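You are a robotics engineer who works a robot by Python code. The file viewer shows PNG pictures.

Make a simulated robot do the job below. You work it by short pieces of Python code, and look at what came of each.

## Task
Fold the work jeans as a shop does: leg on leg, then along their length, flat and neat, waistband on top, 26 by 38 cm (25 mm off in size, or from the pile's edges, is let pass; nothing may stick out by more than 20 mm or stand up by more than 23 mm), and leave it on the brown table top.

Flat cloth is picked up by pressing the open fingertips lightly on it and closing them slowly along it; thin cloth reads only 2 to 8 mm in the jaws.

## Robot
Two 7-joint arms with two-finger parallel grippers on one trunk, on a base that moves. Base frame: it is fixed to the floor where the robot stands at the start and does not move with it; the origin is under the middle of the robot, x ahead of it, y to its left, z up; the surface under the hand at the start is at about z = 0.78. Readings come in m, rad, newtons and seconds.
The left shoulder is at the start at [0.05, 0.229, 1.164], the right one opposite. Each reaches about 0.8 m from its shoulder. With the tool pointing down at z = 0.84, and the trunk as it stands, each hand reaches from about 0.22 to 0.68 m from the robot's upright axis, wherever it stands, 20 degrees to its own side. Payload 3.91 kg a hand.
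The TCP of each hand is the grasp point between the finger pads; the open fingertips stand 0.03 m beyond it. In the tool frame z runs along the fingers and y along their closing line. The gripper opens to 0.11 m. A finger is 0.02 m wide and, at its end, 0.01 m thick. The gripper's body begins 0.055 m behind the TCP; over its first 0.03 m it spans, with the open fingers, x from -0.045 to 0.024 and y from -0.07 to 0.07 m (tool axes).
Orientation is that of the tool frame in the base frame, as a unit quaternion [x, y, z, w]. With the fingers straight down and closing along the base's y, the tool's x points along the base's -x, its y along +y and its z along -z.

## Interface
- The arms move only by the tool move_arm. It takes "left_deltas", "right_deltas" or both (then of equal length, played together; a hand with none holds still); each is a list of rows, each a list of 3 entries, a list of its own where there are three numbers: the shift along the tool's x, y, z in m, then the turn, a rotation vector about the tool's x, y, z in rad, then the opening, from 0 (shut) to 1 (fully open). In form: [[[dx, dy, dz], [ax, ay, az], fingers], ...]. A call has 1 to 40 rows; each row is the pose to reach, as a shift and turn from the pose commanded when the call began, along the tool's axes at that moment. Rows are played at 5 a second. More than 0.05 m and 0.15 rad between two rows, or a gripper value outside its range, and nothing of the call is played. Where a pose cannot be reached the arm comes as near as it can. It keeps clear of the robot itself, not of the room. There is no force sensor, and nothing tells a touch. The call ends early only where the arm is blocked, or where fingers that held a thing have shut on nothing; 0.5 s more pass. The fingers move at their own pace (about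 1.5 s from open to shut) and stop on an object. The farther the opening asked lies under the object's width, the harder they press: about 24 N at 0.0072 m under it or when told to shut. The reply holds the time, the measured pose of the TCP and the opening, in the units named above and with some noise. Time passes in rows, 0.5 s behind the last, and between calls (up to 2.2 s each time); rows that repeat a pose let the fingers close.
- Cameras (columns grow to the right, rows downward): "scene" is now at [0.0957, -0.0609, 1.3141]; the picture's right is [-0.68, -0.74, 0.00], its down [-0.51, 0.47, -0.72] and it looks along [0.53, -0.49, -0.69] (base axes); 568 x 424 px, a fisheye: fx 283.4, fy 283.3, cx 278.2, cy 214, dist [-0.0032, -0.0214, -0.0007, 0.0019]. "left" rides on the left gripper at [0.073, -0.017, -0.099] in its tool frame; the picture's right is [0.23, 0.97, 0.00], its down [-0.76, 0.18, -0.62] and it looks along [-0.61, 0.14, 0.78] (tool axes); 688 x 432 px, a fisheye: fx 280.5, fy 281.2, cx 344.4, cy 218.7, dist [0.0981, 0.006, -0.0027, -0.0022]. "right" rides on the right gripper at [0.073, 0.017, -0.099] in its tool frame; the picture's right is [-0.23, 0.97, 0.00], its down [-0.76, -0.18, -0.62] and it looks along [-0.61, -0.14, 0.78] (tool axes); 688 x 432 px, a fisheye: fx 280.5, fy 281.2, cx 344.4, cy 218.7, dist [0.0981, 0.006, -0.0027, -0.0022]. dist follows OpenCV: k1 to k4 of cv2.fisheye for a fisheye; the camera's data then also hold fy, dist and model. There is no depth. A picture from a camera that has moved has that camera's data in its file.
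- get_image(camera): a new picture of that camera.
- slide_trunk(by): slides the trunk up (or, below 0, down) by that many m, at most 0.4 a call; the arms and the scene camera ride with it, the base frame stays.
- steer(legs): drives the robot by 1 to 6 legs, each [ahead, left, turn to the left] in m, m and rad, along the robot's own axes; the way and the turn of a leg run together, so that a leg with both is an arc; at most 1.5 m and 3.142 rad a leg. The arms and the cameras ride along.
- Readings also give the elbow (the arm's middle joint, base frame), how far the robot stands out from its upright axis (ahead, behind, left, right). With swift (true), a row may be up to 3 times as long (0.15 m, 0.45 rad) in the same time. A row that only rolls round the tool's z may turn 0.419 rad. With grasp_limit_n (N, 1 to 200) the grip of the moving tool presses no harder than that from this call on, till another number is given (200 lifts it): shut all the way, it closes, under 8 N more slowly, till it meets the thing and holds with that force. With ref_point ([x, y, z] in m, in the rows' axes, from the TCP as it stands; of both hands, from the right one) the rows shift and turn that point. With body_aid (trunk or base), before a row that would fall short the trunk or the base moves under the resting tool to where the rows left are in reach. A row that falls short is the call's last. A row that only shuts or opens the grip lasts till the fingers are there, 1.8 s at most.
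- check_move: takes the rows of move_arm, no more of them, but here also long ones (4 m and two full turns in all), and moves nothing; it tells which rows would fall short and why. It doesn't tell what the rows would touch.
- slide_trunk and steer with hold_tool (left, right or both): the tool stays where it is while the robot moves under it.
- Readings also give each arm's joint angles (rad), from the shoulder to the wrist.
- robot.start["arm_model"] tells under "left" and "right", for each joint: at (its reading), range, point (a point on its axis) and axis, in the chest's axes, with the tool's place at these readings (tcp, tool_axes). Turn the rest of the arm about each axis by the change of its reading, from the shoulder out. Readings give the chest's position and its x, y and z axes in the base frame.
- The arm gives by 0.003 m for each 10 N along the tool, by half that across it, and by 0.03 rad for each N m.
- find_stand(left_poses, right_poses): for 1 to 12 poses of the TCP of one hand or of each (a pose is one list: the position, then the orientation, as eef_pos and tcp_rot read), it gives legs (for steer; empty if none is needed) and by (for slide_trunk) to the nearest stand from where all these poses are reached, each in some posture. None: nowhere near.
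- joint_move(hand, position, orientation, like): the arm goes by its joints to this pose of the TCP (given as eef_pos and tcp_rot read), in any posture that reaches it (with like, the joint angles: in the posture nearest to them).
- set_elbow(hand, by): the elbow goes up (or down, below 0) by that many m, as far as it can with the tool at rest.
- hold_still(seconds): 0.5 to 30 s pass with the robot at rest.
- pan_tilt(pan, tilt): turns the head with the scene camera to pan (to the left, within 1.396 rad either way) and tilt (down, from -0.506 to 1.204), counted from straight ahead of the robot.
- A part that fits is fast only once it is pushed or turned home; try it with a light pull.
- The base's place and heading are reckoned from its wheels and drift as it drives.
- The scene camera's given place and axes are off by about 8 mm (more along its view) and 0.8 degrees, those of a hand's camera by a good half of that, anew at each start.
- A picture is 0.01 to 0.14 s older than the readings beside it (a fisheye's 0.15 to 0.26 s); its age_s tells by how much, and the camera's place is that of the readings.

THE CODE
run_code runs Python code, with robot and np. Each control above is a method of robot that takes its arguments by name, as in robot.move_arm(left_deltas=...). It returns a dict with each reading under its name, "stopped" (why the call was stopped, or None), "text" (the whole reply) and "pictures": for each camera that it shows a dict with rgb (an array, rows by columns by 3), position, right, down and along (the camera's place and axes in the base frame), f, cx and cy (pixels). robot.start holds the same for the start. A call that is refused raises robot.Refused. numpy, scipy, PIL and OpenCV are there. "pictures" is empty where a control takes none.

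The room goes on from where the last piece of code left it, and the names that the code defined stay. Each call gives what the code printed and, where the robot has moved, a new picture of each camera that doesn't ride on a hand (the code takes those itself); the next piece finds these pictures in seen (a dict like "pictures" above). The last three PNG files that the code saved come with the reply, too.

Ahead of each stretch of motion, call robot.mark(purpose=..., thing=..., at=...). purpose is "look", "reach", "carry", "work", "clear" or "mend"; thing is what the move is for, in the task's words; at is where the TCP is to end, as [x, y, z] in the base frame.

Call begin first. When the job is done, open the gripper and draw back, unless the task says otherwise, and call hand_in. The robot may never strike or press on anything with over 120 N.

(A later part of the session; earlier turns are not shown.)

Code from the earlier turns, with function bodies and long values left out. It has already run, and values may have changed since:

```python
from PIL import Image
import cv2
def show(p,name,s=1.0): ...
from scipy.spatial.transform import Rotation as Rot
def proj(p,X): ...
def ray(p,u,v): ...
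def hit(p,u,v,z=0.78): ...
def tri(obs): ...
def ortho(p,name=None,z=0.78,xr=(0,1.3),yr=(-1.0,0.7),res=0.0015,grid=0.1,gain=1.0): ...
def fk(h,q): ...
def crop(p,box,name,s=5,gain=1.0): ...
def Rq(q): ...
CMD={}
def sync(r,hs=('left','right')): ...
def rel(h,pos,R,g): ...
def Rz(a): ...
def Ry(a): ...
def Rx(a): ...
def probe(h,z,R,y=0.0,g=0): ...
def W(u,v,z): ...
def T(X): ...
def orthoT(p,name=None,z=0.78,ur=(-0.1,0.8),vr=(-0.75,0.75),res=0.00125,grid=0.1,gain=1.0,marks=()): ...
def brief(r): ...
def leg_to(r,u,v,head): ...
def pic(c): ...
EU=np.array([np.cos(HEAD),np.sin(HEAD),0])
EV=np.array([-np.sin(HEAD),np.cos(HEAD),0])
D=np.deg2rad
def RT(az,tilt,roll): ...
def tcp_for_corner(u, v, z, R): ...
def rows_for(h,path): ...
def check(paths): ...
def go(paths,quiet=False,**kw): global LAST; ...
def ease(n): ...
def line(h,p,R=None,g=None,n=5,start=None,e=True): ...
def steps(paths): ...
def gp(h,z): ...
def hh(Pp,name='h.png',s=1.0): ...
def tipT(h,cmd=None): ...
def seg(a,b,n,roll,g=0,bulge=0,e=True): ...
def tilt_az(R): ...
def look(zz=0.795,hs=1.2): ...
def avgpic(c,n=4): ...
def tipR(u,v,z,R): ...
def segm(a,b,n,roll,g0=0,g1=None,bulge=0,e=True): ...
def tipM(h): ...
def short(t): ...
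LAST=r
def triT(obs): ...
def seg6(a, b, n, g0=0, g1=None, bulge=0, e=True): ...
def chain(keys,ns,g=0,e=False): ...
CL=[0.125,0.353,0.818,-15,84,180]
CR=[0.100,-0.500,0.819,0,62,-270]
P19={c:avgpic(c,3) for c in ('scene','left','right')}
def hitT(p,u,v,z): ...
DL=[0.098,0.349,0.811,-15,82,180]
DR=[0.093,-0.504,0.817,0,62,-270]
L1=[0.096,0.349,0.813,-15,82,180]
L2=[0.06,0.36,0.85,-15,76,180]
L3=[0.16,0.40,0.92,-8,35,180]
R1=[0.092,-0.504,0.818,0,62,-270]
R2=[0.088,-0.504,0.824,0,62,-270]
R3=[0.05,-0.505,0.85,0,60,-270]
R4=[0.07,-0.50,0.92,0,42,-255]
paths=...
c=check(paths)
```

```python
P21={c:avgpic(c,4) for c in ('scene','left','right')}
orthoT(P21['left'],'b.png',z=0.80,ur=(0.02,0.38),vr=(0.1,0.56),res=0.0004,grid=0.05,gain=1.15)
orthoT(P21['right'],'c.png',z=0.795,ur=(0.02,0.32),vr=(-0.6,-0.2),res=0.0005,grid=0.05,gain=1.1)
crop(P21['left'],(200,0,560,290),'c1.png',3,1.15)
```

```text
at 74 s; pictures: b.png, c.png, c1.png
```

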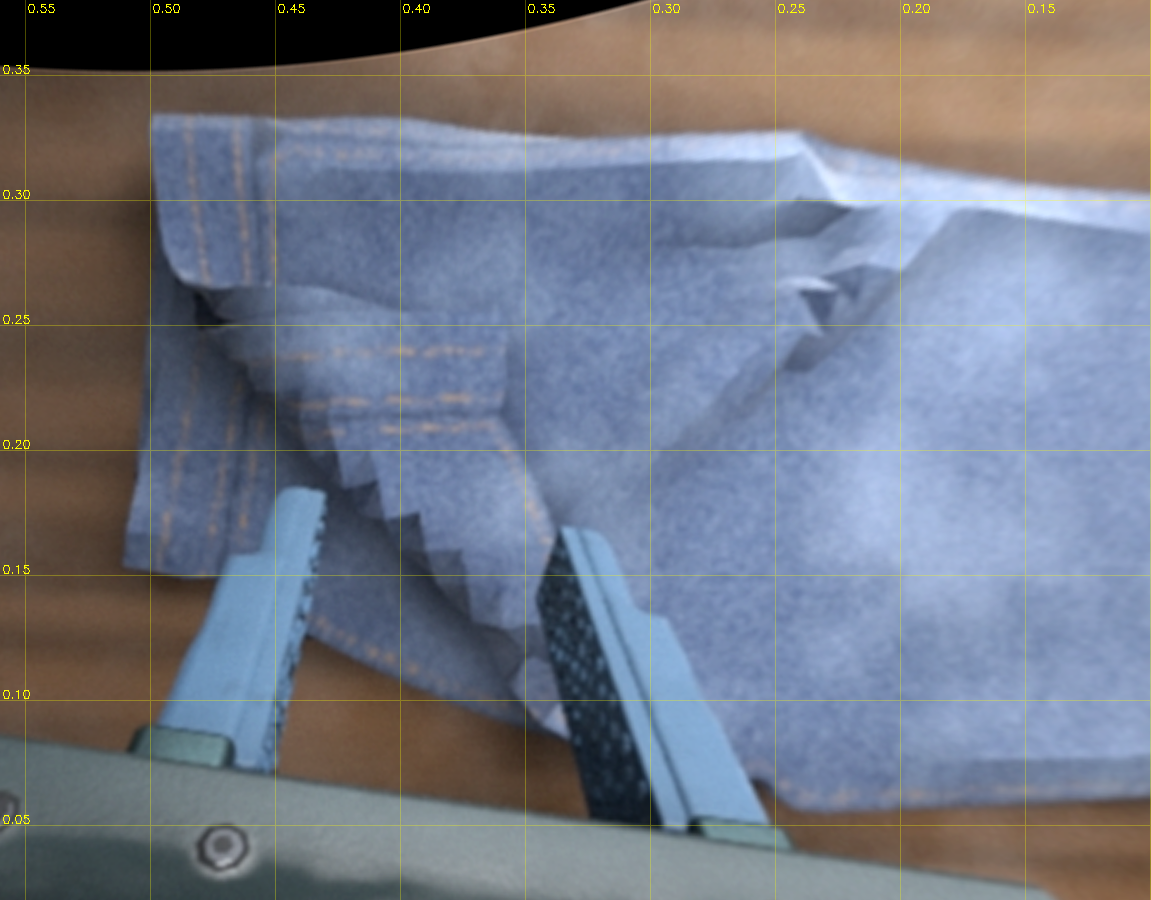

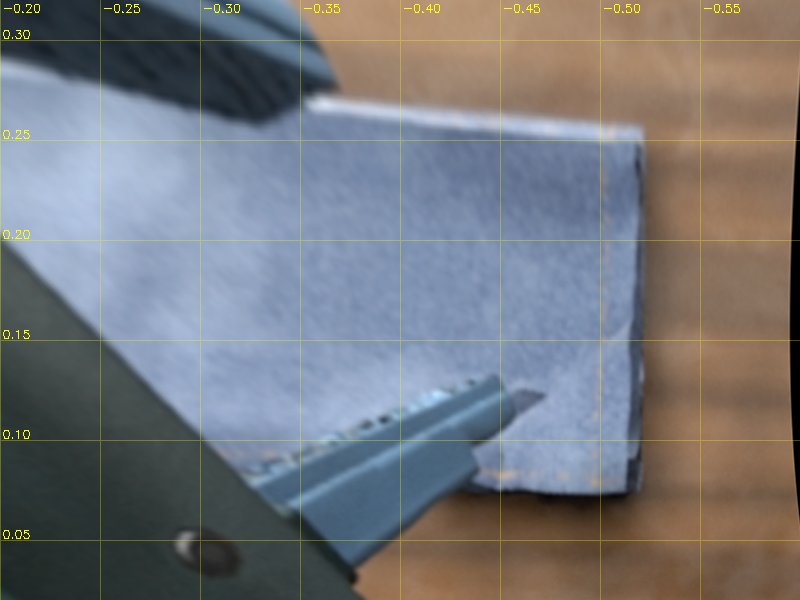

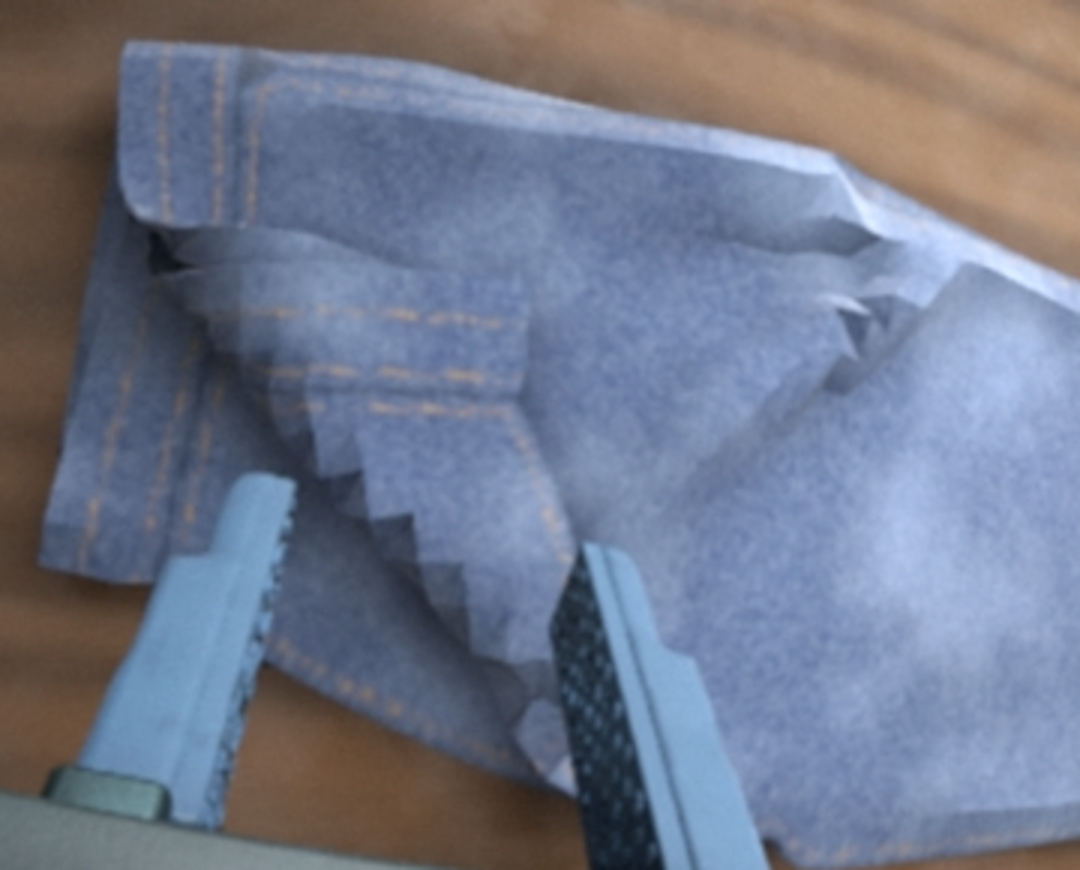

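```python
WA=[0.232,0.378,0.835,-55,-25,180];WG=[0.224,0.390,0.801,-55,-28,180]
WB=[0.205,0.43,0.862,-55,25,180];WC=[0.176,0.486,0.815,-55,72,180]
pa=seg6(L3,WA,11,0.45,0.36,e=False)+seg6(WA,WG,3,0.36)
steps({'left':pa})
print(check({'left':pa+chain([WG,WB,WC],(8,8))}))
```

```text
left 14 0.0151 0.122
left hand would fall short: row 28, 29, 30 (row 28: the arm is stretched; short by 0.012 m and 0.087 rad; the last pose is in reach with the trunk moved by -0.15 m; with body_aid the robot looks for a place from which the rows are in reach)
at 74 s; pictures: scene
```

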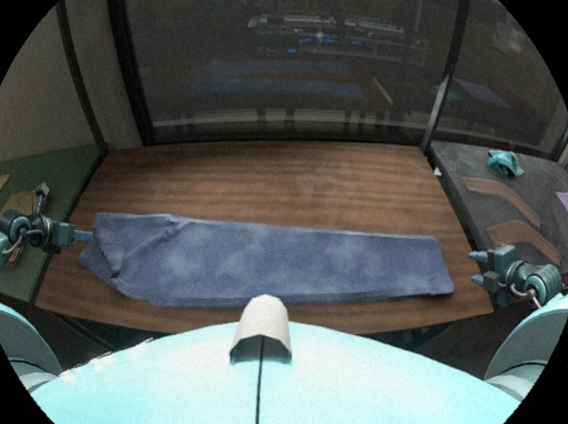

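```python
WB=[0.205,0.43,0.862,-45,25,180];WC=[0.176,0.486,0.815,-28,72,180]
c=check({'left':pa+chain([WG,WB,WC],(8,8))});print(c)
if c.startswith('every'):
    robot.mark(purpose='mend',thing='work jeans, turned-back waist corner',at=pa[-1][0].tolist())
    r=go({'left':pa});print(T(r['left_elbow']))
    p=avgpic('left',3);show(p,'h.png',1.8);P22=p
```

```text
every row is in reach
t=77.4 stop=None base=[0.2112, 0.0258, -0.455]
 left T=[0.2314 0.3786 0.8273] g=0.0392 q=[ 0.96  0.53 -1.    0.69 -2.44  1.63 -0.84]
 right T=[ 0.0498 -0.4995  0.9417] g=0.0442 q=[-0.83  0.84  0.61  2.23 -2.29  0.86  1.5 ]
 chest [-0.288 -0.059  1.234]
  err left [-0.7  0.1 -0.2] [ 0.001 -0.002  0.004] g 0.0392
[-0.00431817  0.31110608  1.083     ]
at 77 s; pictures: scene, h.png
```

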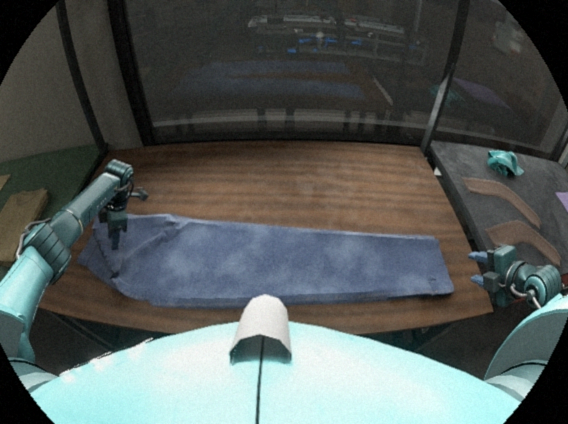

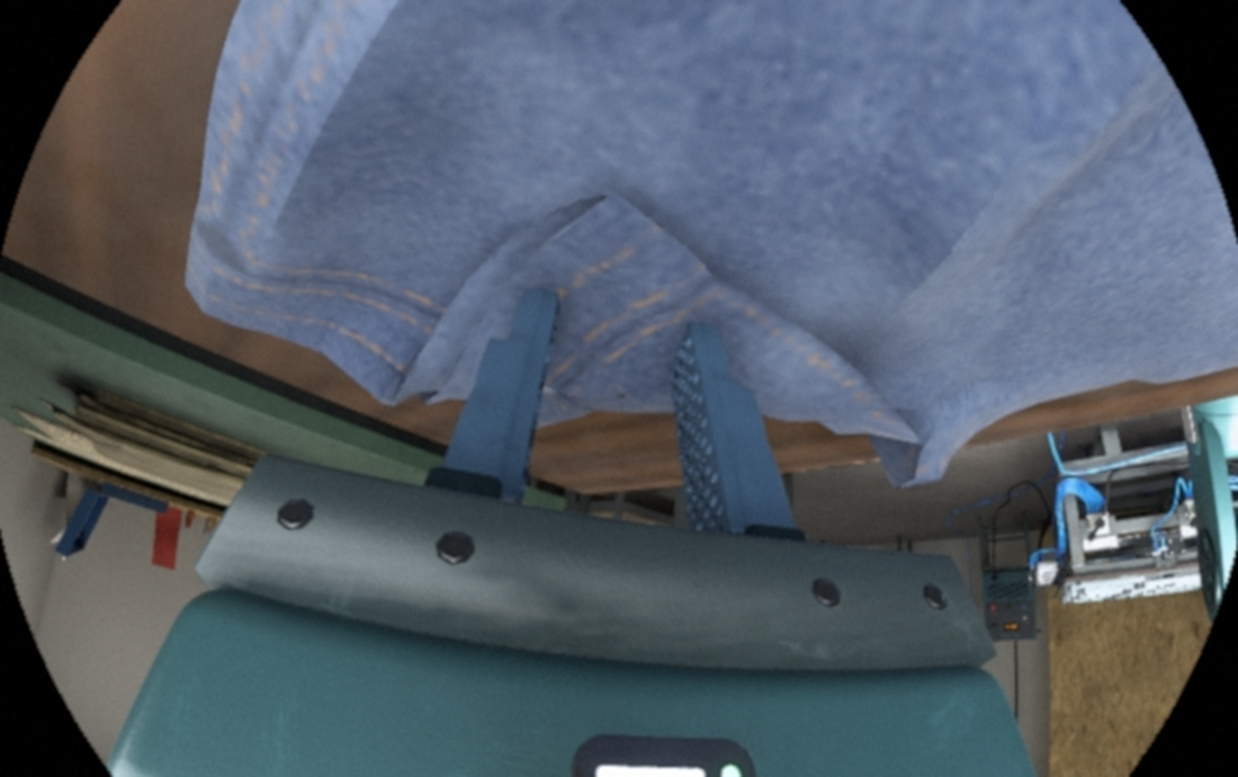

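```python
print(triT([(P21['left'],200+530/3,278/3),(P22,607/1.8,195/1.8)]))
print(triT([(P21['left'],200+518/3,400/3),(P22,711/1.8,272/1.8)]))
print(triT([(P21['left'],200+460/3,377/3),(P22,647/1.8,302/1.8)]))
print(triT([(P21['left'],200+410/3,374/3),(P22,600/1.8,331/1.8)]))
pp,R,_=CMD['left']
im=P22['rgb'].copy();im=cv2.resize(im,None,fx=3,fy=3,interpolation=cv2.INTER_CUBIC)
for sx in (-1,1):
    for sy in (-1,1):
        X=pp+R@np.array([0.01*sx,0.0196*sy,0.03]);uv,_=proj(P22,X);print(np.round(T(X),4))
        cv2.circle(im,(int((uv[0]+.5)*3),int((uv[1]+.5)*3)),4,(255,0,0),-1)
Image.fromarray(im[250:900,650:1450]).save('c1.png')
```

```text
(array([0.2586, 0.3585, 0.7987]), array([0.0024, 0.0024]))
(array([0.2174, 0.3599, 0.7925]), array([0.0025, 0.0025]))
(array([0.2218, 0.3798, 0.7973]), array([0.0016, 0.0016]))
(array([0.2214, 0.3972, 0.8009]), array([0.0027, 0.0027]))
[0.235  0.4085 0.8057]
[0.2029 0.386  0.8057]
[0.2451 0.394  0.7963]
[0.213  0.3715 0.7963]
at 77 s; pictures: c1.png
```

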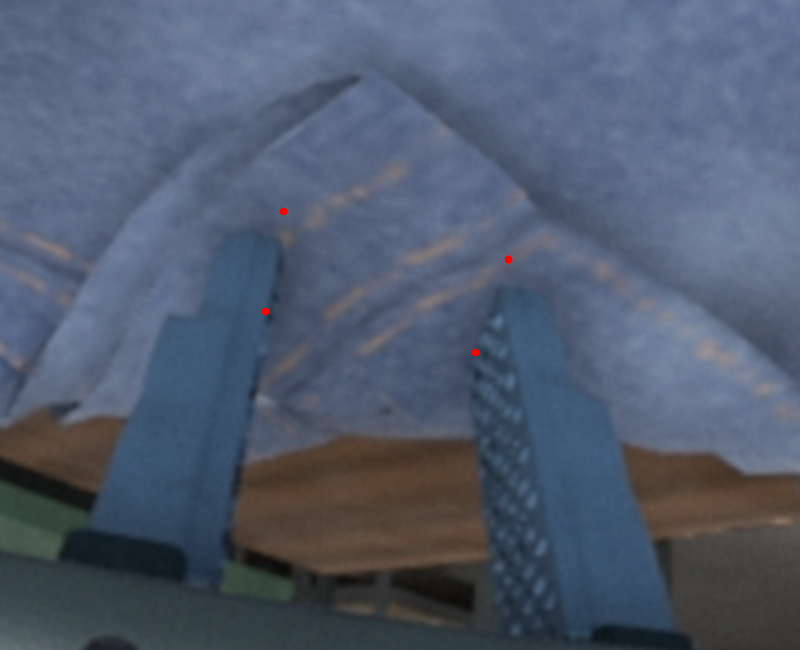

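```python
WG2=list(WG);WG2[2]-=0.005
WG3=list(WG2);WG3[2]-=0.0005
pa=seg6(WG,WG2,2,0.36,e=False)+seg6(WG2,WG3,7,0.36,0,e=False)
r=go({'left':pa})
p=avgpic('left',2);show(p,'h.png',1.8)
```

```text
t=81.1 stop=None base=[0.2112, 0.0258, -0.455]
 left T=[0.2316 0.3789 0.8214] g=0.0000 q=[ 0.96  0.52 -1.01  0.66 -2.44  1.61 -0.84]
 right T=[ 0.0497 -0.4995  0.9417] g=0.0442 q=[-0.83  0.84  0.61  2.23 -2.29  0.86  1.5 ]
 chest [-0.288 -0.059  1.234]
  err left [-0.5  0.4 -0.6] [0.002 0.    0.004] g 0.0
at 81 s; pictures: scene, h.png
```

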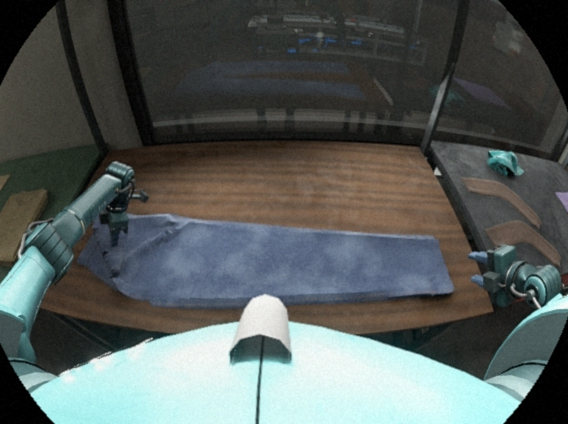

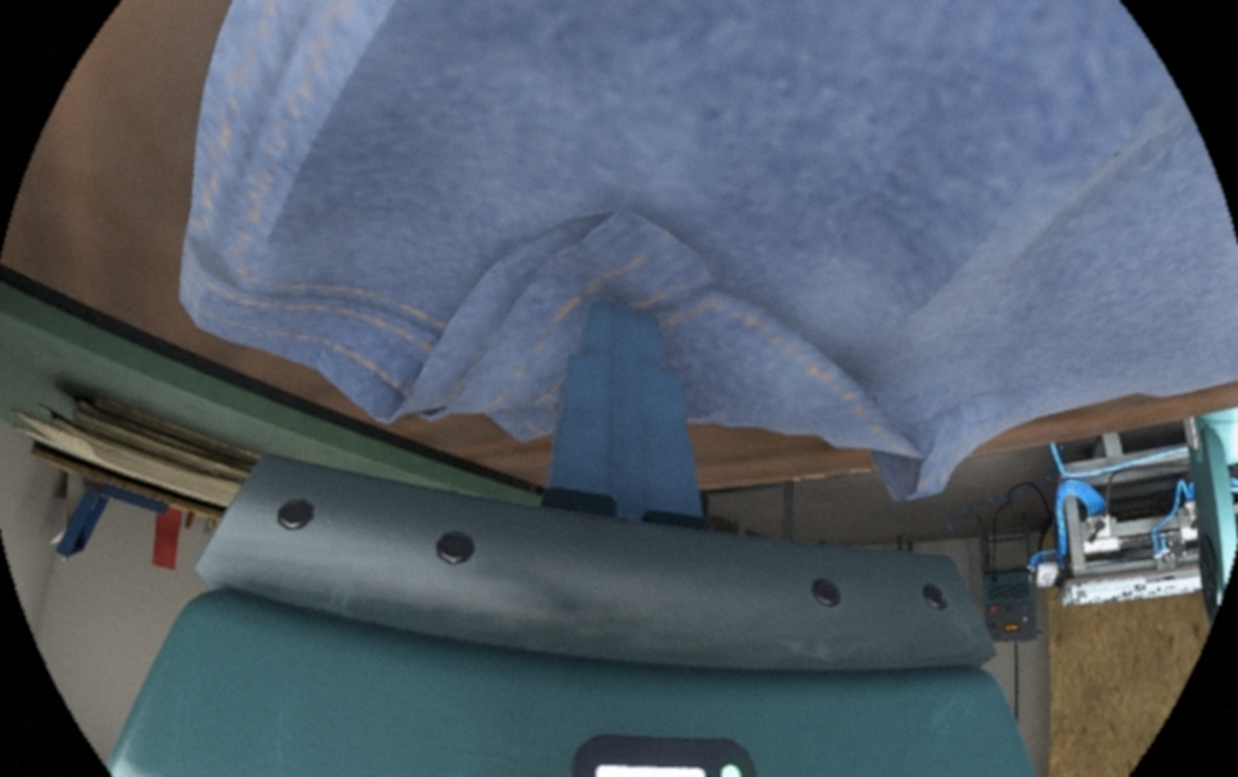

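```python
WG4=list(WG3);WG4[2]-=0.002
WD=[0.198,0.438,0.7895,-52,0,180]
pa=seg6(WG3,WG4,1,0,e=False)+seg6(WG4,WD,7,0,e=False)
c=check({'left':pa});print(c)
robot.mark(purpose='mend',thing='work jeans, turned-back waist corner',at=pa[-1][0].tolist())
r=go({'left':pa})
p=avgpic('left',2);show(p,'h.png',1.8)
crop(avgpic('scene',2),(60,190,260,320),'c2.png',5,1.6)
```

```text
every row is in reach
t=83.2 stop=None base=[0.2112, 0.0258, -0.455]
 left T=[0.1972 0.4383 0.8205] g=0.0000 q=[ 0.68  0.88 -0.72  0.98 -2.06  1.36 -0.98]
 right T=[ 0.0496 -0.4996  0.9417] g=0.0442 q=[-0.83  0.84  0.61  2.23 -2.29  0.86  1.5 ]
 chest [-0.288 -0.059  1.234]
  err left [-0.8  0.3  1. ] [ 0.002 -0.     0.005] g 0.0
at 83 s; pictures: scene, h.png, c2.png
```

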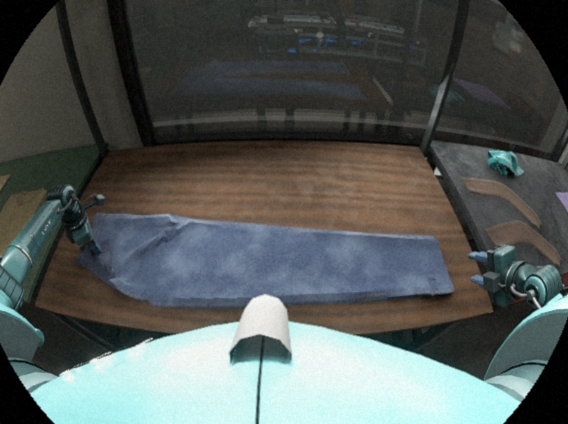

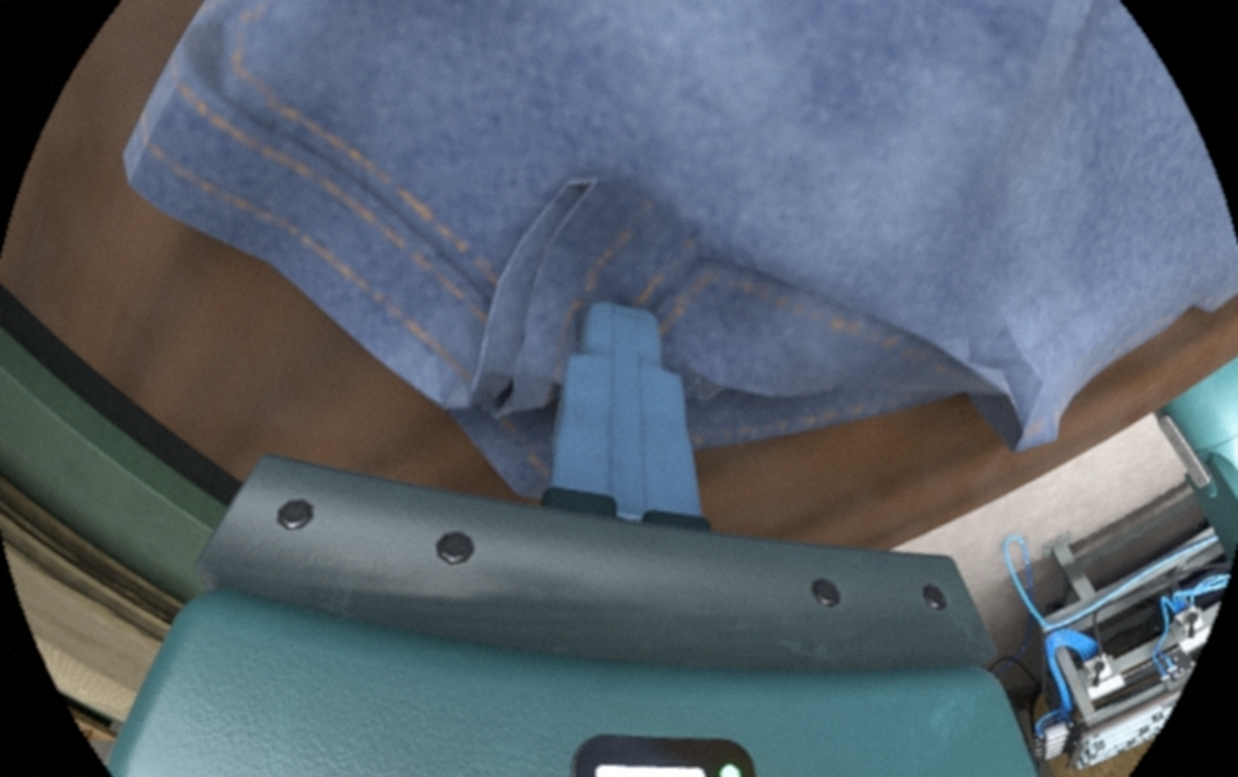

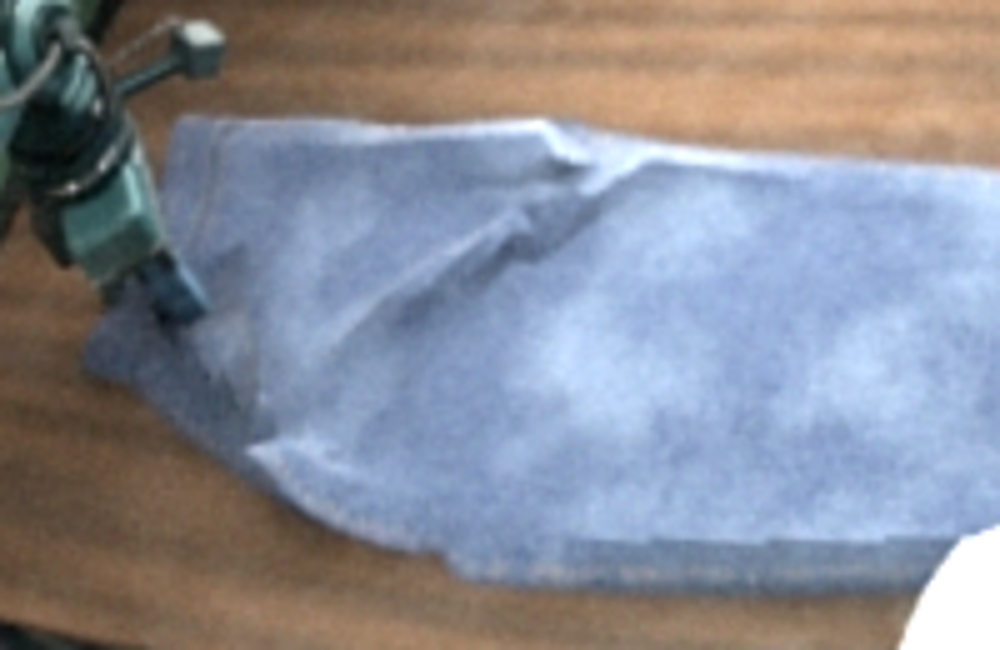

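```python
WE=[0.178,0.484,0.7915,-48,10,180]
pa=seg6(WD,WE,6,0,e=False)
c=check({'left':pa});print(c)
robot.mark(purpose='mend',thing='work jeans, turned-back waist corner',at=pa[-1][0].tolist())
r=go({'left':pa})
p=avgpic('left',2);show(p,'h.png',1.8)
crop(avgpic('scene',2),(60,190,260,320),'c2.png',5,1.6)
```

```text
every row is in reach
t=85.0 stop=None base=[0.2112, 0.0258, -0.455]
 left T=[0.1739 0.4881 0.8209] g=0.0000 q=[ 0.56  0.97 -0.56  0.91 -1.86  1.27 -1.15]
 right T=[ 0.0498 -0.4995  0.9417] g=0.0442 q=[-0.83  0.84  0.61  2.23 -2.29  0.87  1.5 ]
 chest [-0.288 -0.059  1.233]
  err left [-0.6  0.2 -0.1] [-0.001  0.002  0.005] g 0.0
at 85 s; pictures: scene, h.png, c2.png
```

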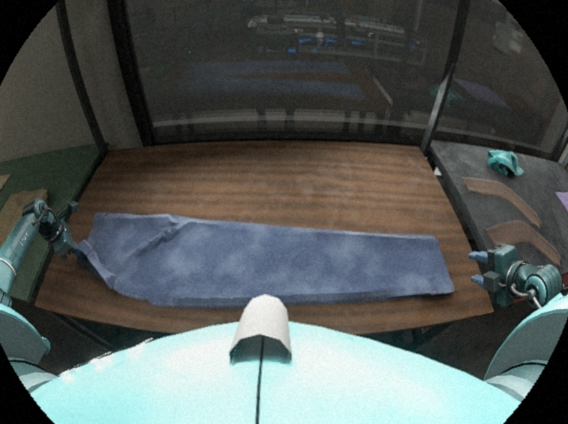

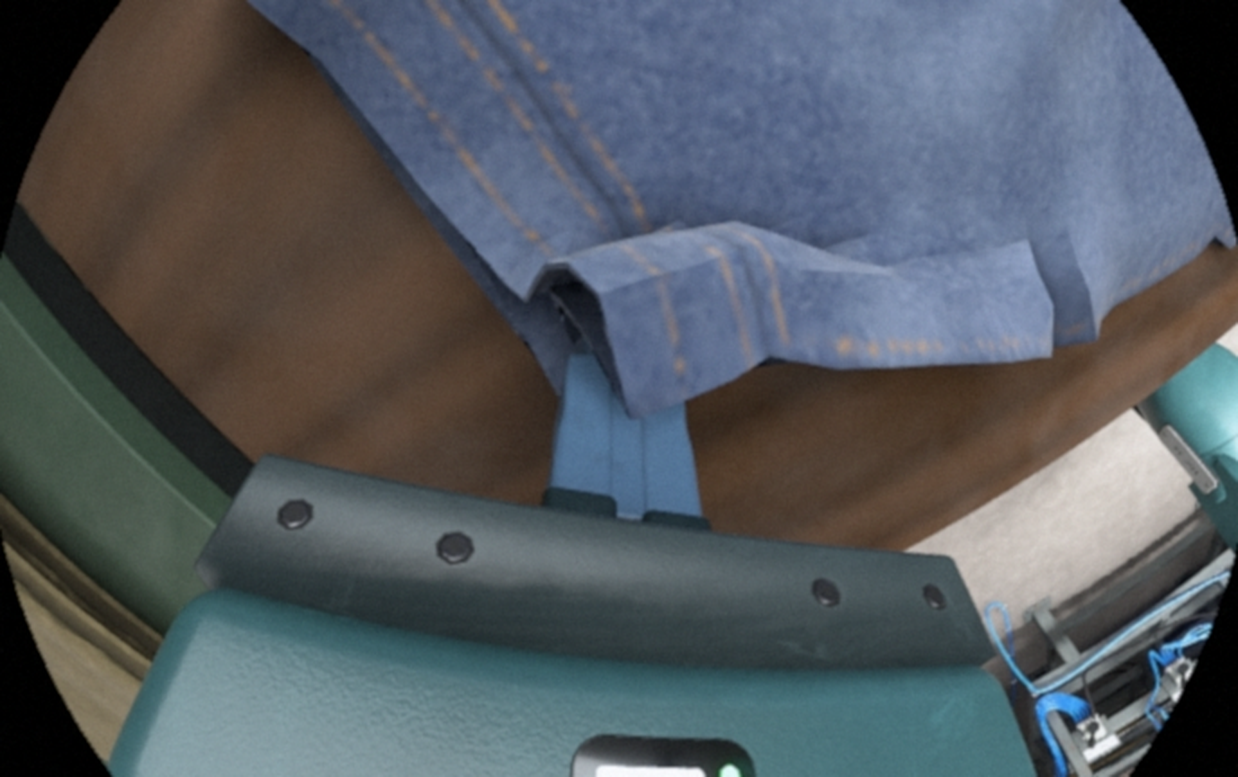

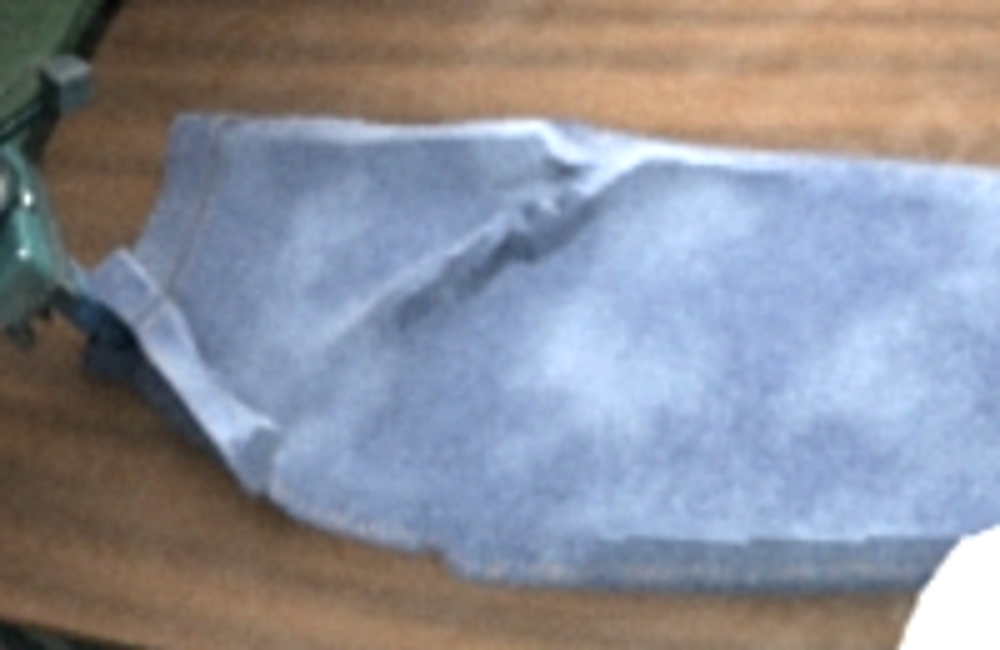

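```python
WF=[0.172,0.495,0.802,-45,12,180];WH=[0.135,0.53,0.83,-32,20,180];WI=[0.15,0.47,0.93,-10,25,180]
pa=seg6(WE,WF,2,0,e=False)+seg6(WF,WH,4,0,e=False)+seg6(WH,WI,6,0,0.45)
c=check({'left':pa});print(c)
if c.startswith('every'):
    robot.mark(purpose='clear',thing='work jeans, waist corner',at=pa[-1][0].tolist())
    r=go({'left':pa})
    P23={c:avgpic(c,3) for c in ('scene','left')};show(P23['left'],'h.png',1.8)
    orthoT(P23['left'],'b.png',z=0.795,ur=(0.02,0.38),vr=(0.1,0.56),res=0.0004,grid=0.05,gain=1.15)
    orthoT(P23['scene'],'a.png',z=0.795,gain=1.6,ur=(-0.05,0.5),vr=(-0.65,0.65),res=0.001)
```

```text
every row is in reach
t=88.4 stop=None base=[0.2112, 0.0258, -0.455]
 left T=[0.1375 0.4722 0.9572] g=0.0494 q=[-0.23  1.73 -0.26  1.64 -1.34  0.65 -0.2 ]
 right T=[ 0.0498 -0.4995  0.9417] g=0.0442 q=[-0.83  0.84  0.61  2.23 -2.29  0.86  1.5 ]
 chest [-0.288 -0.059  1.234]
  err left [ 0. -0.  0.] [-0.002  0.004 -0.001] g 0.0494
at 88 s; pictures: scene, h.png, b.png, a.png
```

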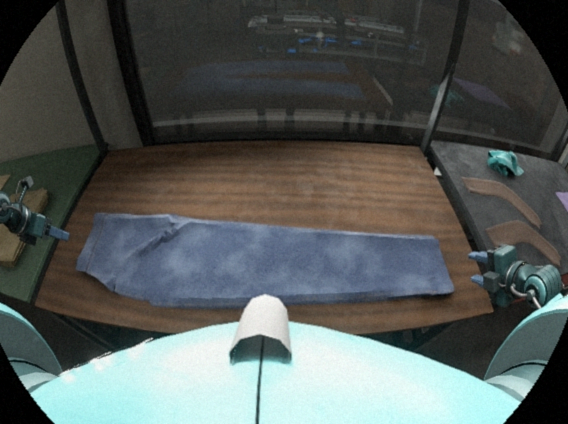

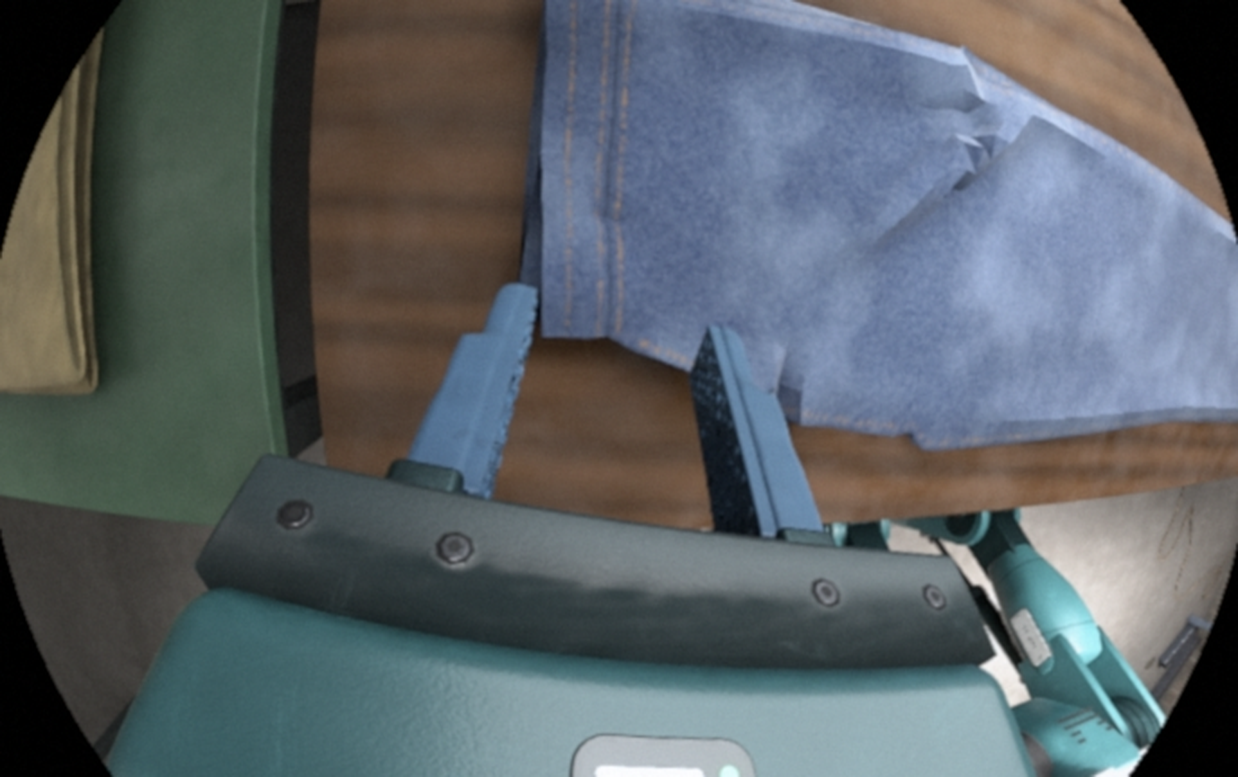

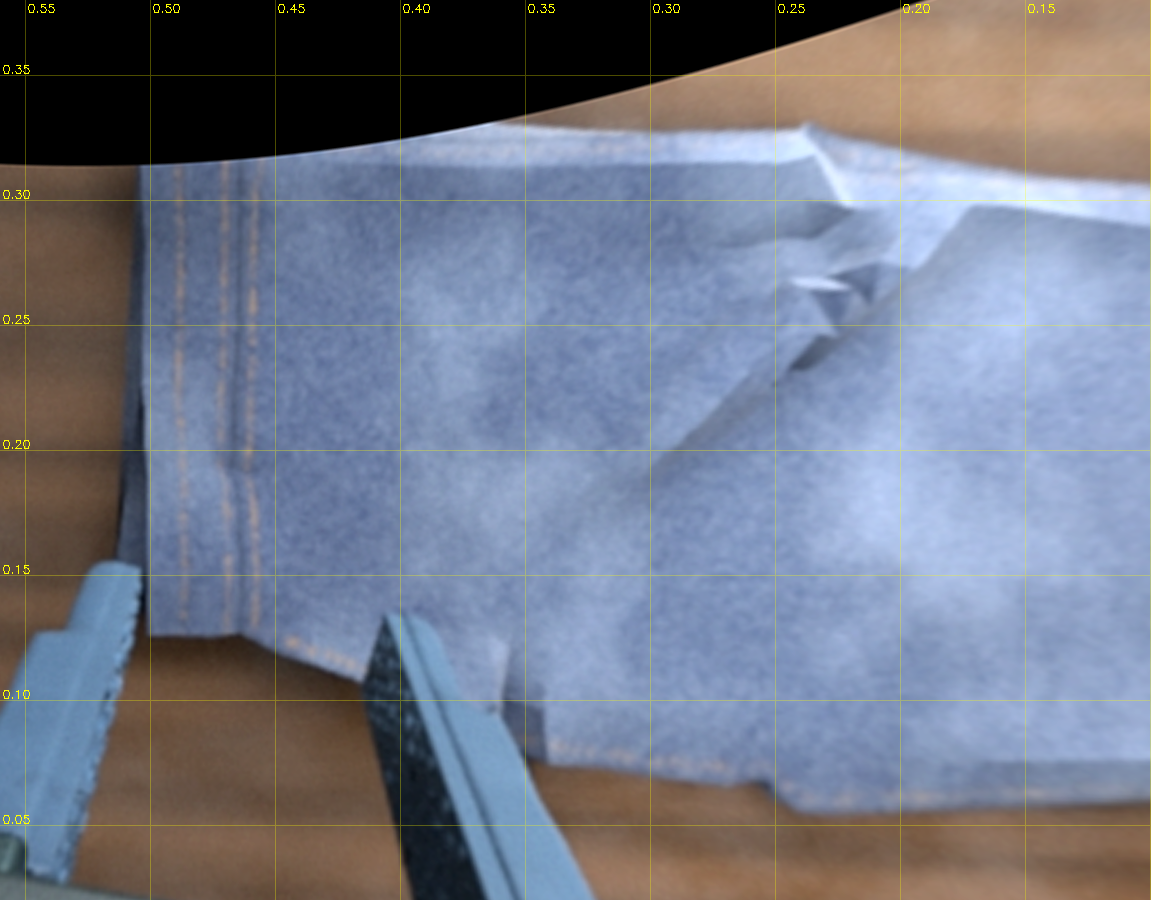

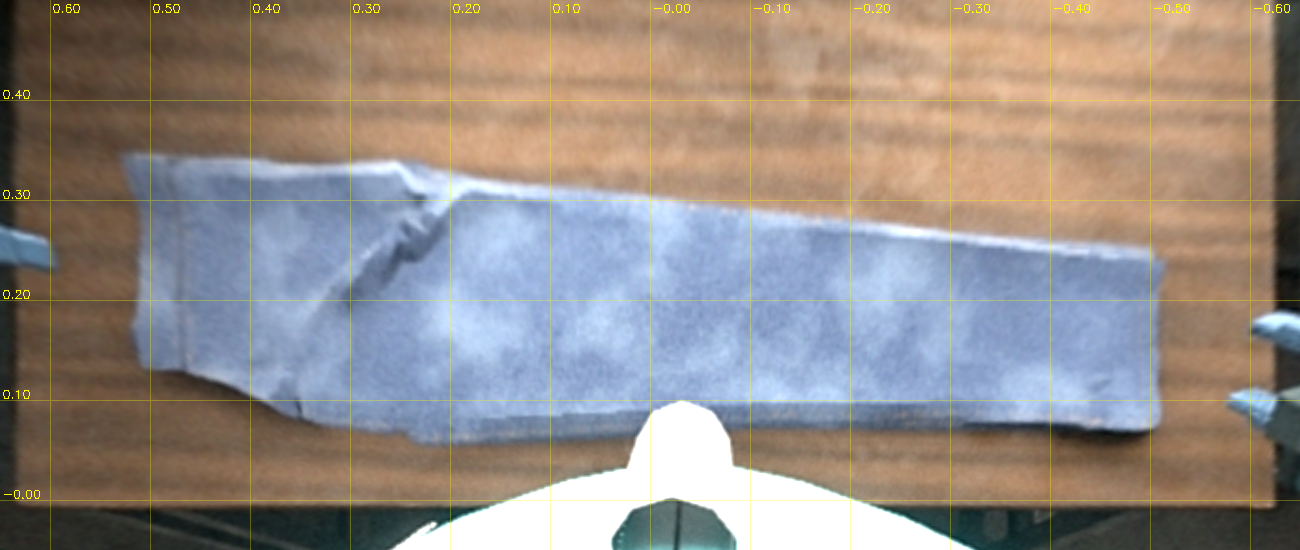

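```python
def RF(phi,tilt,roll,az=0):
    # phi: turn about the table's u axis; >0 makes the fingers point to the right (-v)
    return Rot.from_rotvec(-D(phi)*EU).as_matrix()@RT(az,tilt,roll)
print(np.round(RF(30,0,180)[:,2]@EV,2))
def seg7(a,b,n,g0=0,g1=None,bulge=0,e=True):
    # u,v,z of the fingertips' middle, az, tilt, roll, phi
    a=np.array(a,float);b=np.array(b,float);out=[];g1=g0 if g1 is None else g1
    for f in (ease(n) if e else np.arange(1,n+1)/n):
        u,v,z,az,tl,ro,ph=a+(b-a)*f;z+=bulge*np.sin(np.pi*f);R=RF(ph,tl,ro,az)
        out.append((tipR(u,v,z,R),R,g0+(g1-g0)*f))
    return out
CUR={'left':WI+[0],'right':R4+[0]}
cb=T(LAST['chest position']);print(cb)
def emu(keys,ns,offs,g=0.3):
    # keys[h]: key poses in table frame; offs: chest (u,v,z) at each key
    paths={}
    for h in keys:
        ks=[CUR[h]]+[list(np.array(k[:3])-(np.array(o)-cb))+list(k[3:]) for k,o in zip(keys[h],offs)]
        pa=[]
        for a,b,n in zip(ks[:-1],ks[1:],ns): pa+=seg7(a,b,n,g,e=False)
        paths[h]=pa
    return check(paths)
for zc in (1.234,1.164):
 for ua in (-0.30,):
  for v0,v1 in ((-0.40,-0.02),(-0.40,0.04),(-0.34,0.04)):
   for pe in (35,45):
    keys={'left':[[0.10,-0.50,0.90,0,32,180,-5],[0.10,-0.485,0.785,0,32,180,-15],[0.10,-0.40,0.90,0,32,180,0],[0.10,-0.02,0.82,0,32,180,pe]],
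          'right':[[0.235,-0.50,0.90,0,10,-180,-5],[0.235,-0.485,0.785,0,10,-180,-15],[0.235,-0.40,0.90,0,10,-180,0],[0.235,-0.02,0.82,0,10,-180,pe]]}
    offs=[(ua,v0,zc)]*3+[(ua,v1,zc)]
    print(zc,ua,v0,v1,pe,short(emu(keys,(16,6,6,12),offs)))
```

```text
-0.5
[-0.28824976 -0.05885935  1.2336    ]
1.234 -0.3 -0.4 -0.02 35 left : row 37, 38, 39, 40 (row 37: joint 5 at its end (1 is at the shoulder) | right : row 40 (row 40: joint 2 at its end (1 is at the shoulder)
1.234 -0.3 -0.4 -0.02 45 left : row 35, 36, 37, 38, 39, 40 (row 35: joint 5 at its end (1 is at the shoulder) | right : row 38, 39, 40 (row 38: joint 2 at its end (1 is at the shoulder)
1.234 -0.3 -0.4 0.04 35 left : row 38, 39, 40 (row 38: joint 5 at its end (1 is at the shoulder)
1.234 -0.3 -0.4 0.04 45 left : row 36, 37, 38, 39, 40 (row 36: joint 5 at its end (1 is at the shoulder) | right : row 40 (row 40: the arm would meet the robot's body
1.234 -0.3 -0.34 0.04 35 left : row 22, 38, 39, 40 (row 22: the arm would meet the robot's body
1.234 -0.3 -0.34 0.04 45 left : row 22, 36, 37, 38, 39, 40 (row 22: the arm would meet the robot's body | right : row 40 (row 40: the arm would meet the robot's body
1.164 -0.3 -0.4 -0.02 35 left : row 40 (row 40: joint 5 at its end (1 is at the shoulder)
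1.164 -0.3 -0.4 -0.02 45 right : row 39, 40 (row 39: joint 2 at its end (1 is at the shoulder)
1.164 -0.3 -0.4 0.04 35 left : row 40 (row 40: joint 5 at its end (1 is at the shoulder)
1.164 -0.3 -0.4 0.04 45 left : row 38, 39, 40 (row 38: joint 5 at its end (1 is at the shoulder)
1.164 -0.3 -0.34 0.04 35 left : row 40 (row 40: joint 5 at its end (1 is at the shoulder)
1.164 -0.3 -0.34 0.04 45 left : row 38, 39, 40 (row 38: joint 5 at its end (1 is at the shoulder)
at 88 s; pictures: scene
```

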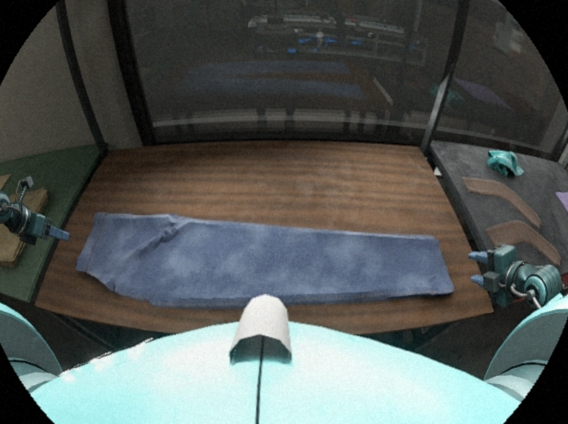

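```python
for zc in (1.164,1.11):
 for ua in (-0.29,-0.32):
  for v0,v1 in ((-0.38,0.02),):
   for tn,tf in ((24,4),(16,4),(4,4)):
    pe=42
    keys={'left':[[0.10,-0.50,0.90,0,tn,180,-5],[0.10,-0.485,0.785,0,tn,180,-15],[0.10,-0.40,0.90,0,tn,180,0],[0.10,-0.02,0.82,0,tn,180,pe]],
          'right':[[0.235,-0.50,0.90,0,tf,-180,-5],[0.235,-0.485,0.785,0,tf,-180,-15],[0.235,-0.40,0.90,0,tf,-180,0],[0.235,-0.02,0.82,0,tf,-180,pe]]}
    offs=[(ua,v0,zc)]*3+[(ua,v1,zc)]
    print(zc,ua,v0,v1,tn,tf,short(emu(keys,(16,6,6,12),offs)))
```

```text
1.164 -0.29 -0.38 0.02 24 4 every row is in reach
1.164 -0.29 -0.38 0.02 16 4 every row is in reach
1.164 -0.29 -0.38 0.02 4 4 every row is in reach
1.164 -0.32 -0.38 0.02 24 4 right : row 39, 40 (row 39: joint 2 at its end (1 is at the shoulder)
1.164 -0.32 -0.38 0.02 16 4 right : row 39, 40 (row 39: joint 2 at its end (1 is at the shoulder)
1.164 -0.32 -0.38 0.02 4 4 right : row 39, 40 (row 39: joint 2 at its end (1 is at the shoulder)
1.11 -0.29 -0.38 0.02 24 4 every row is in reach
1.11 -0.29 -0.38 0.02 16 4 every row is in reach
1.11 -0.29 -0.38 0.02 4 4 every row is in reach
1.11 -0.32 -0.38 0.02 24 4 every row is in reach
1.11 -0.32 -0.38 0.02 16 4 every row is in reach
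1.11 -0.32 -0.38 0.02 4 4 every row is in reach
at 88 s; pictures: scene
```

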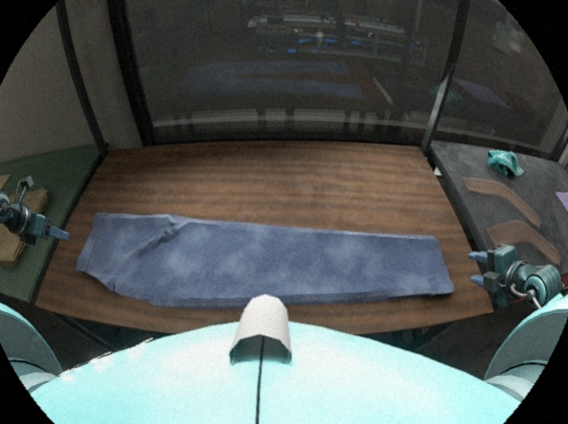

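```python
for uf in (0.235,0.21,0.19,0.17,0.15,0.12):
    zc=1.13;ua=-0.30;tn=24;tf=4;pe=42
    keys={'left':[[0.10,-0.50,0.90,0,tn,180,-5],[0.10,-0.485,0.785,0,tn,180,-15],[0.10,-0.40,0.90,0,tn,180,0],[0.10,-0.02,0.82,0,tn,180,pe]],
          'right':[[uf,-0.50,0.90,0,tf,-180,-5],[uf,-0.485,0.785,0,tf,-180,-15],[uf,-0.40,0.90,0,tf,-180,0],[uf,-0.02,0.82,0,tf,-180,pe]]}
    offs=[(ua,-0.38,zc)]*3+[(ua,0.02,zc)]
    print(uf,short(emu(keys,(16,6,6,12),offs)))
```

```text
0.235 every row is in reach
0.21 every row is in reach
0.19 every row is in reach
0.17 left : row 16, 17, 18, 19, 20, 21, 22 (row 16: the arm would meet the other arm | right : row 23, 24, 25, 26, 27, 28, 29, 30, 31, 32, 33, 34, 35, 36, 37, 38, 39, 40 (row 23: the arm would meet the other arm
0.15 left : row 16 (row 16: the arm would meet the other arm
0.12 left : row 16 (row 16: the arm would meet the other arm
at 88 s; pictures: scene
```

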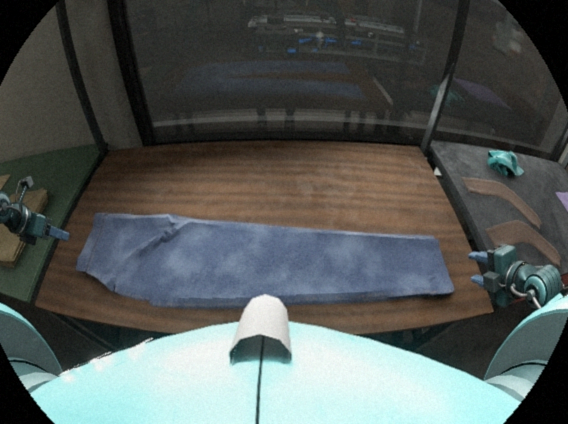

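```python
PL=[0.107,-0.185,0.974,0,9,180,-4];PR=[0.242,-0.185,0.974,0,0,-180,-4]
paths={'left':seg7(CUR['left'],PL,19,0.45,0.5),'right':seg7(CUR['right'],PR,13,0.4,0.5)}
paths['right']+= [paths['right'][-1]]*6
steps(paths);c=check(paths);print(c)
zc=1.14;ua=-0.295;tn=9;tf=0;pe=42
keys={'left':[[0.10,-0.50,0.88,0,tn,180,-5],[0.10,-0.485,0.785,0,tn,180,-15],[0.10,-0.40,0.90,0,tn,180,0],[0.10,-0.02,0.82,0,tn,180,pe]],
      'right':[[0.235,-0.50,0.88,0,tf,-180,-5],[0.235,-0.485,0.785,0,tf,-180,-15],[0.235,-0.40,0.90,0,tf,-180,0],[0.235,-0.02,0.82,0,tf,-180,pe]]}
c2=emu(keys,(16,6,6,12),[(ua,-0.38,zc)]*3+[(ua,0.02,zc)]);print(c2)
```

```text
left 19 0.0435 0.022
right 19 0.0358 0.142
left hand would fall short: row 11, 12, 13, 14, 15, 16, 17, 18, 19 (row 11: joint 1, 2 at its end (1 is at the shoulder); short by 0.003 m and 0.0 rad; another posture of the arm reaches the last pose; with body_aid the robot looks for a place from which the rows are in reach)
every row is in reach
at 88 s; pictures: scene
```

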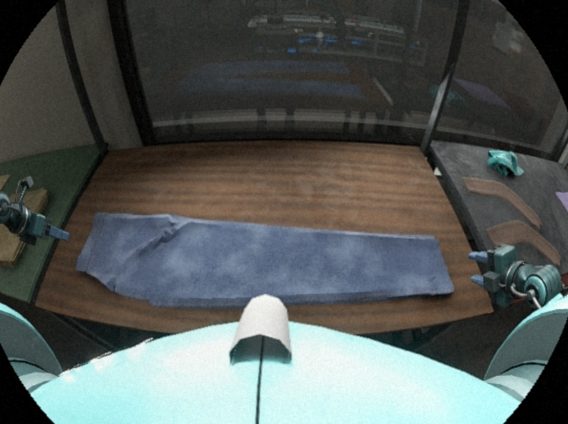

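```python
def bow(pa,du,dz):
    n=len(pa);return [(p+np.sin(np.pi*(i+1)/n)*(du*EU+np.array([0,0,dz])),R,g) for i,(p,R,g) in enumerate(pa)]
for du,dz in ((0.04,0),(0.08,0),(0.12,0),(0.06,0.04),(0,0.05),(0.06,-0.02),(-0.03,0)):
    pl=bow(seg7(CUR['left'],PL,19,0.45,0.5),du,dz)
    pr=seg7(CUR['right'],PR,19,0.4,0.5)
    print(du,dz,short(check({'left':pl,'right':pr})))
```

```text
0.04 0 left : row 11, 12, 13, 14, 15, 16, 17, 18, 19 (row 11: joint 1, 2 at its end (1 is at the shoulder)
0.08 0 left : row 11, 12, 13, 14, 15, 16, 17, 18, 19 (row 11: joint 1, 2 at its end (1 is at the shoulder)
0.12 0 left : row 10, 11, 12, 13, 14, 15, 16, 17, 18, 19 (row 10: joint 1, 2 at its end (1 is at the shoulder)
0.06 0.04 left : row 12, 13, 14, 15, 16, 17, 18, 19 (row 12: joint 1, 2 at its end (1 is at the shoulder)
0 0.05 left : row 12, 13, 14, 15, 16, 17, 18, 19 (row 12: joint 1, 2 at its end (1 is at the shoulder)
0.06 -0.02 left : row 11, 12, 13, 14, 15, 16, 17, 18, 19 (row 11: joint 1, 2 at its end (1 is at the shoulder)
-0.03 0 left : row 12, 13, 14, 15, 16, 17, 18, 19 (row 12: joint 1, 2 at its end (1 is at the shoulder)
at 88 s; pictures: scene
```

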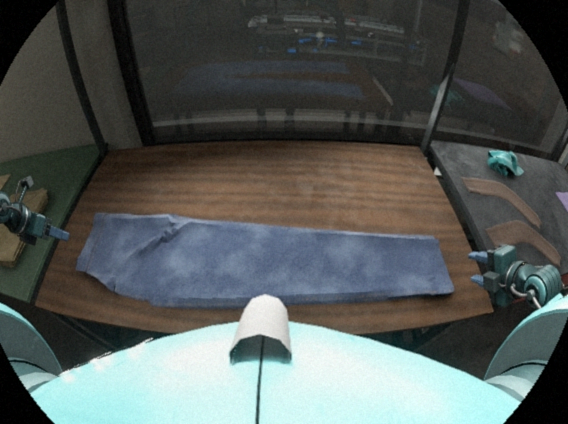

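```python
pl=seg7(PL,PL,1)[0]
robot.mark(purpose='reach',thing='work jeans, hems',at=W(0.10,-0.5,0.82).tolist())
r=robot.joint_move(hand='left',position=pl[0].tolist(),orientation=Rot.from_matrix(pl[1]).as_quat().tolist(),like=[1.3,0.15,-1.2,1.6,-1.3,1.5,1.1])
LAST=r;brief(r);print(T(r['left_elbow']));CMD['left']=[pl[0],pl[1],0.45]
pr=seg7(CUR['right'],PR,13,0.4,0.5)
c=check({'right':pr});print(c)
if c.startswith('every'):
    r=go({'right':pr});print(T(r['right_elbow']),r['stands out'])
```

```text
t=92.4 stop=None base=[0.2112, 0.0258, -0.455]
 left T=[ 0.1025 -0.1872  1.0033] g=0.0494 q=[ 1.49 -0.16 -1.62  1.44 -1.8   1.6   1.61]
 right T=[ 0.0498 -0.4995  0.9418] g=0.0442 q=[-0.84  0.84  0.61  2.23 -2.29  0.86  1.51]
 chest [-0.288 -0.059  1.233]
[0.06459183 0.10014625 1.207     ]
every row is in reach
t=95.8 stop=None base=[0.2112, 0.0258, -0.455]
 left T=[ 0.1025 -0.1872  1.0035] g=0.0494 q=[ 1.49 -0.16 -1.62  1.44 -1.8   1.6   1.61]
 right T=[ 0.2416 -0.1871  1.0039] g=0.0562 q=[ 1.15  0.42 -1.03  1.41 -1.97  1.78  0.83]
 chest [-0.288 -0.059  1.234]
  err right [-0.4  0.  -0. ] [ 0.002  0.002 -0.004] g 0.0562
[ 0.02818889 -0.40088641  1.124     ] [0.63, 0.3, 0.3, 0.41]
at 96 s; pictures: scene
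```

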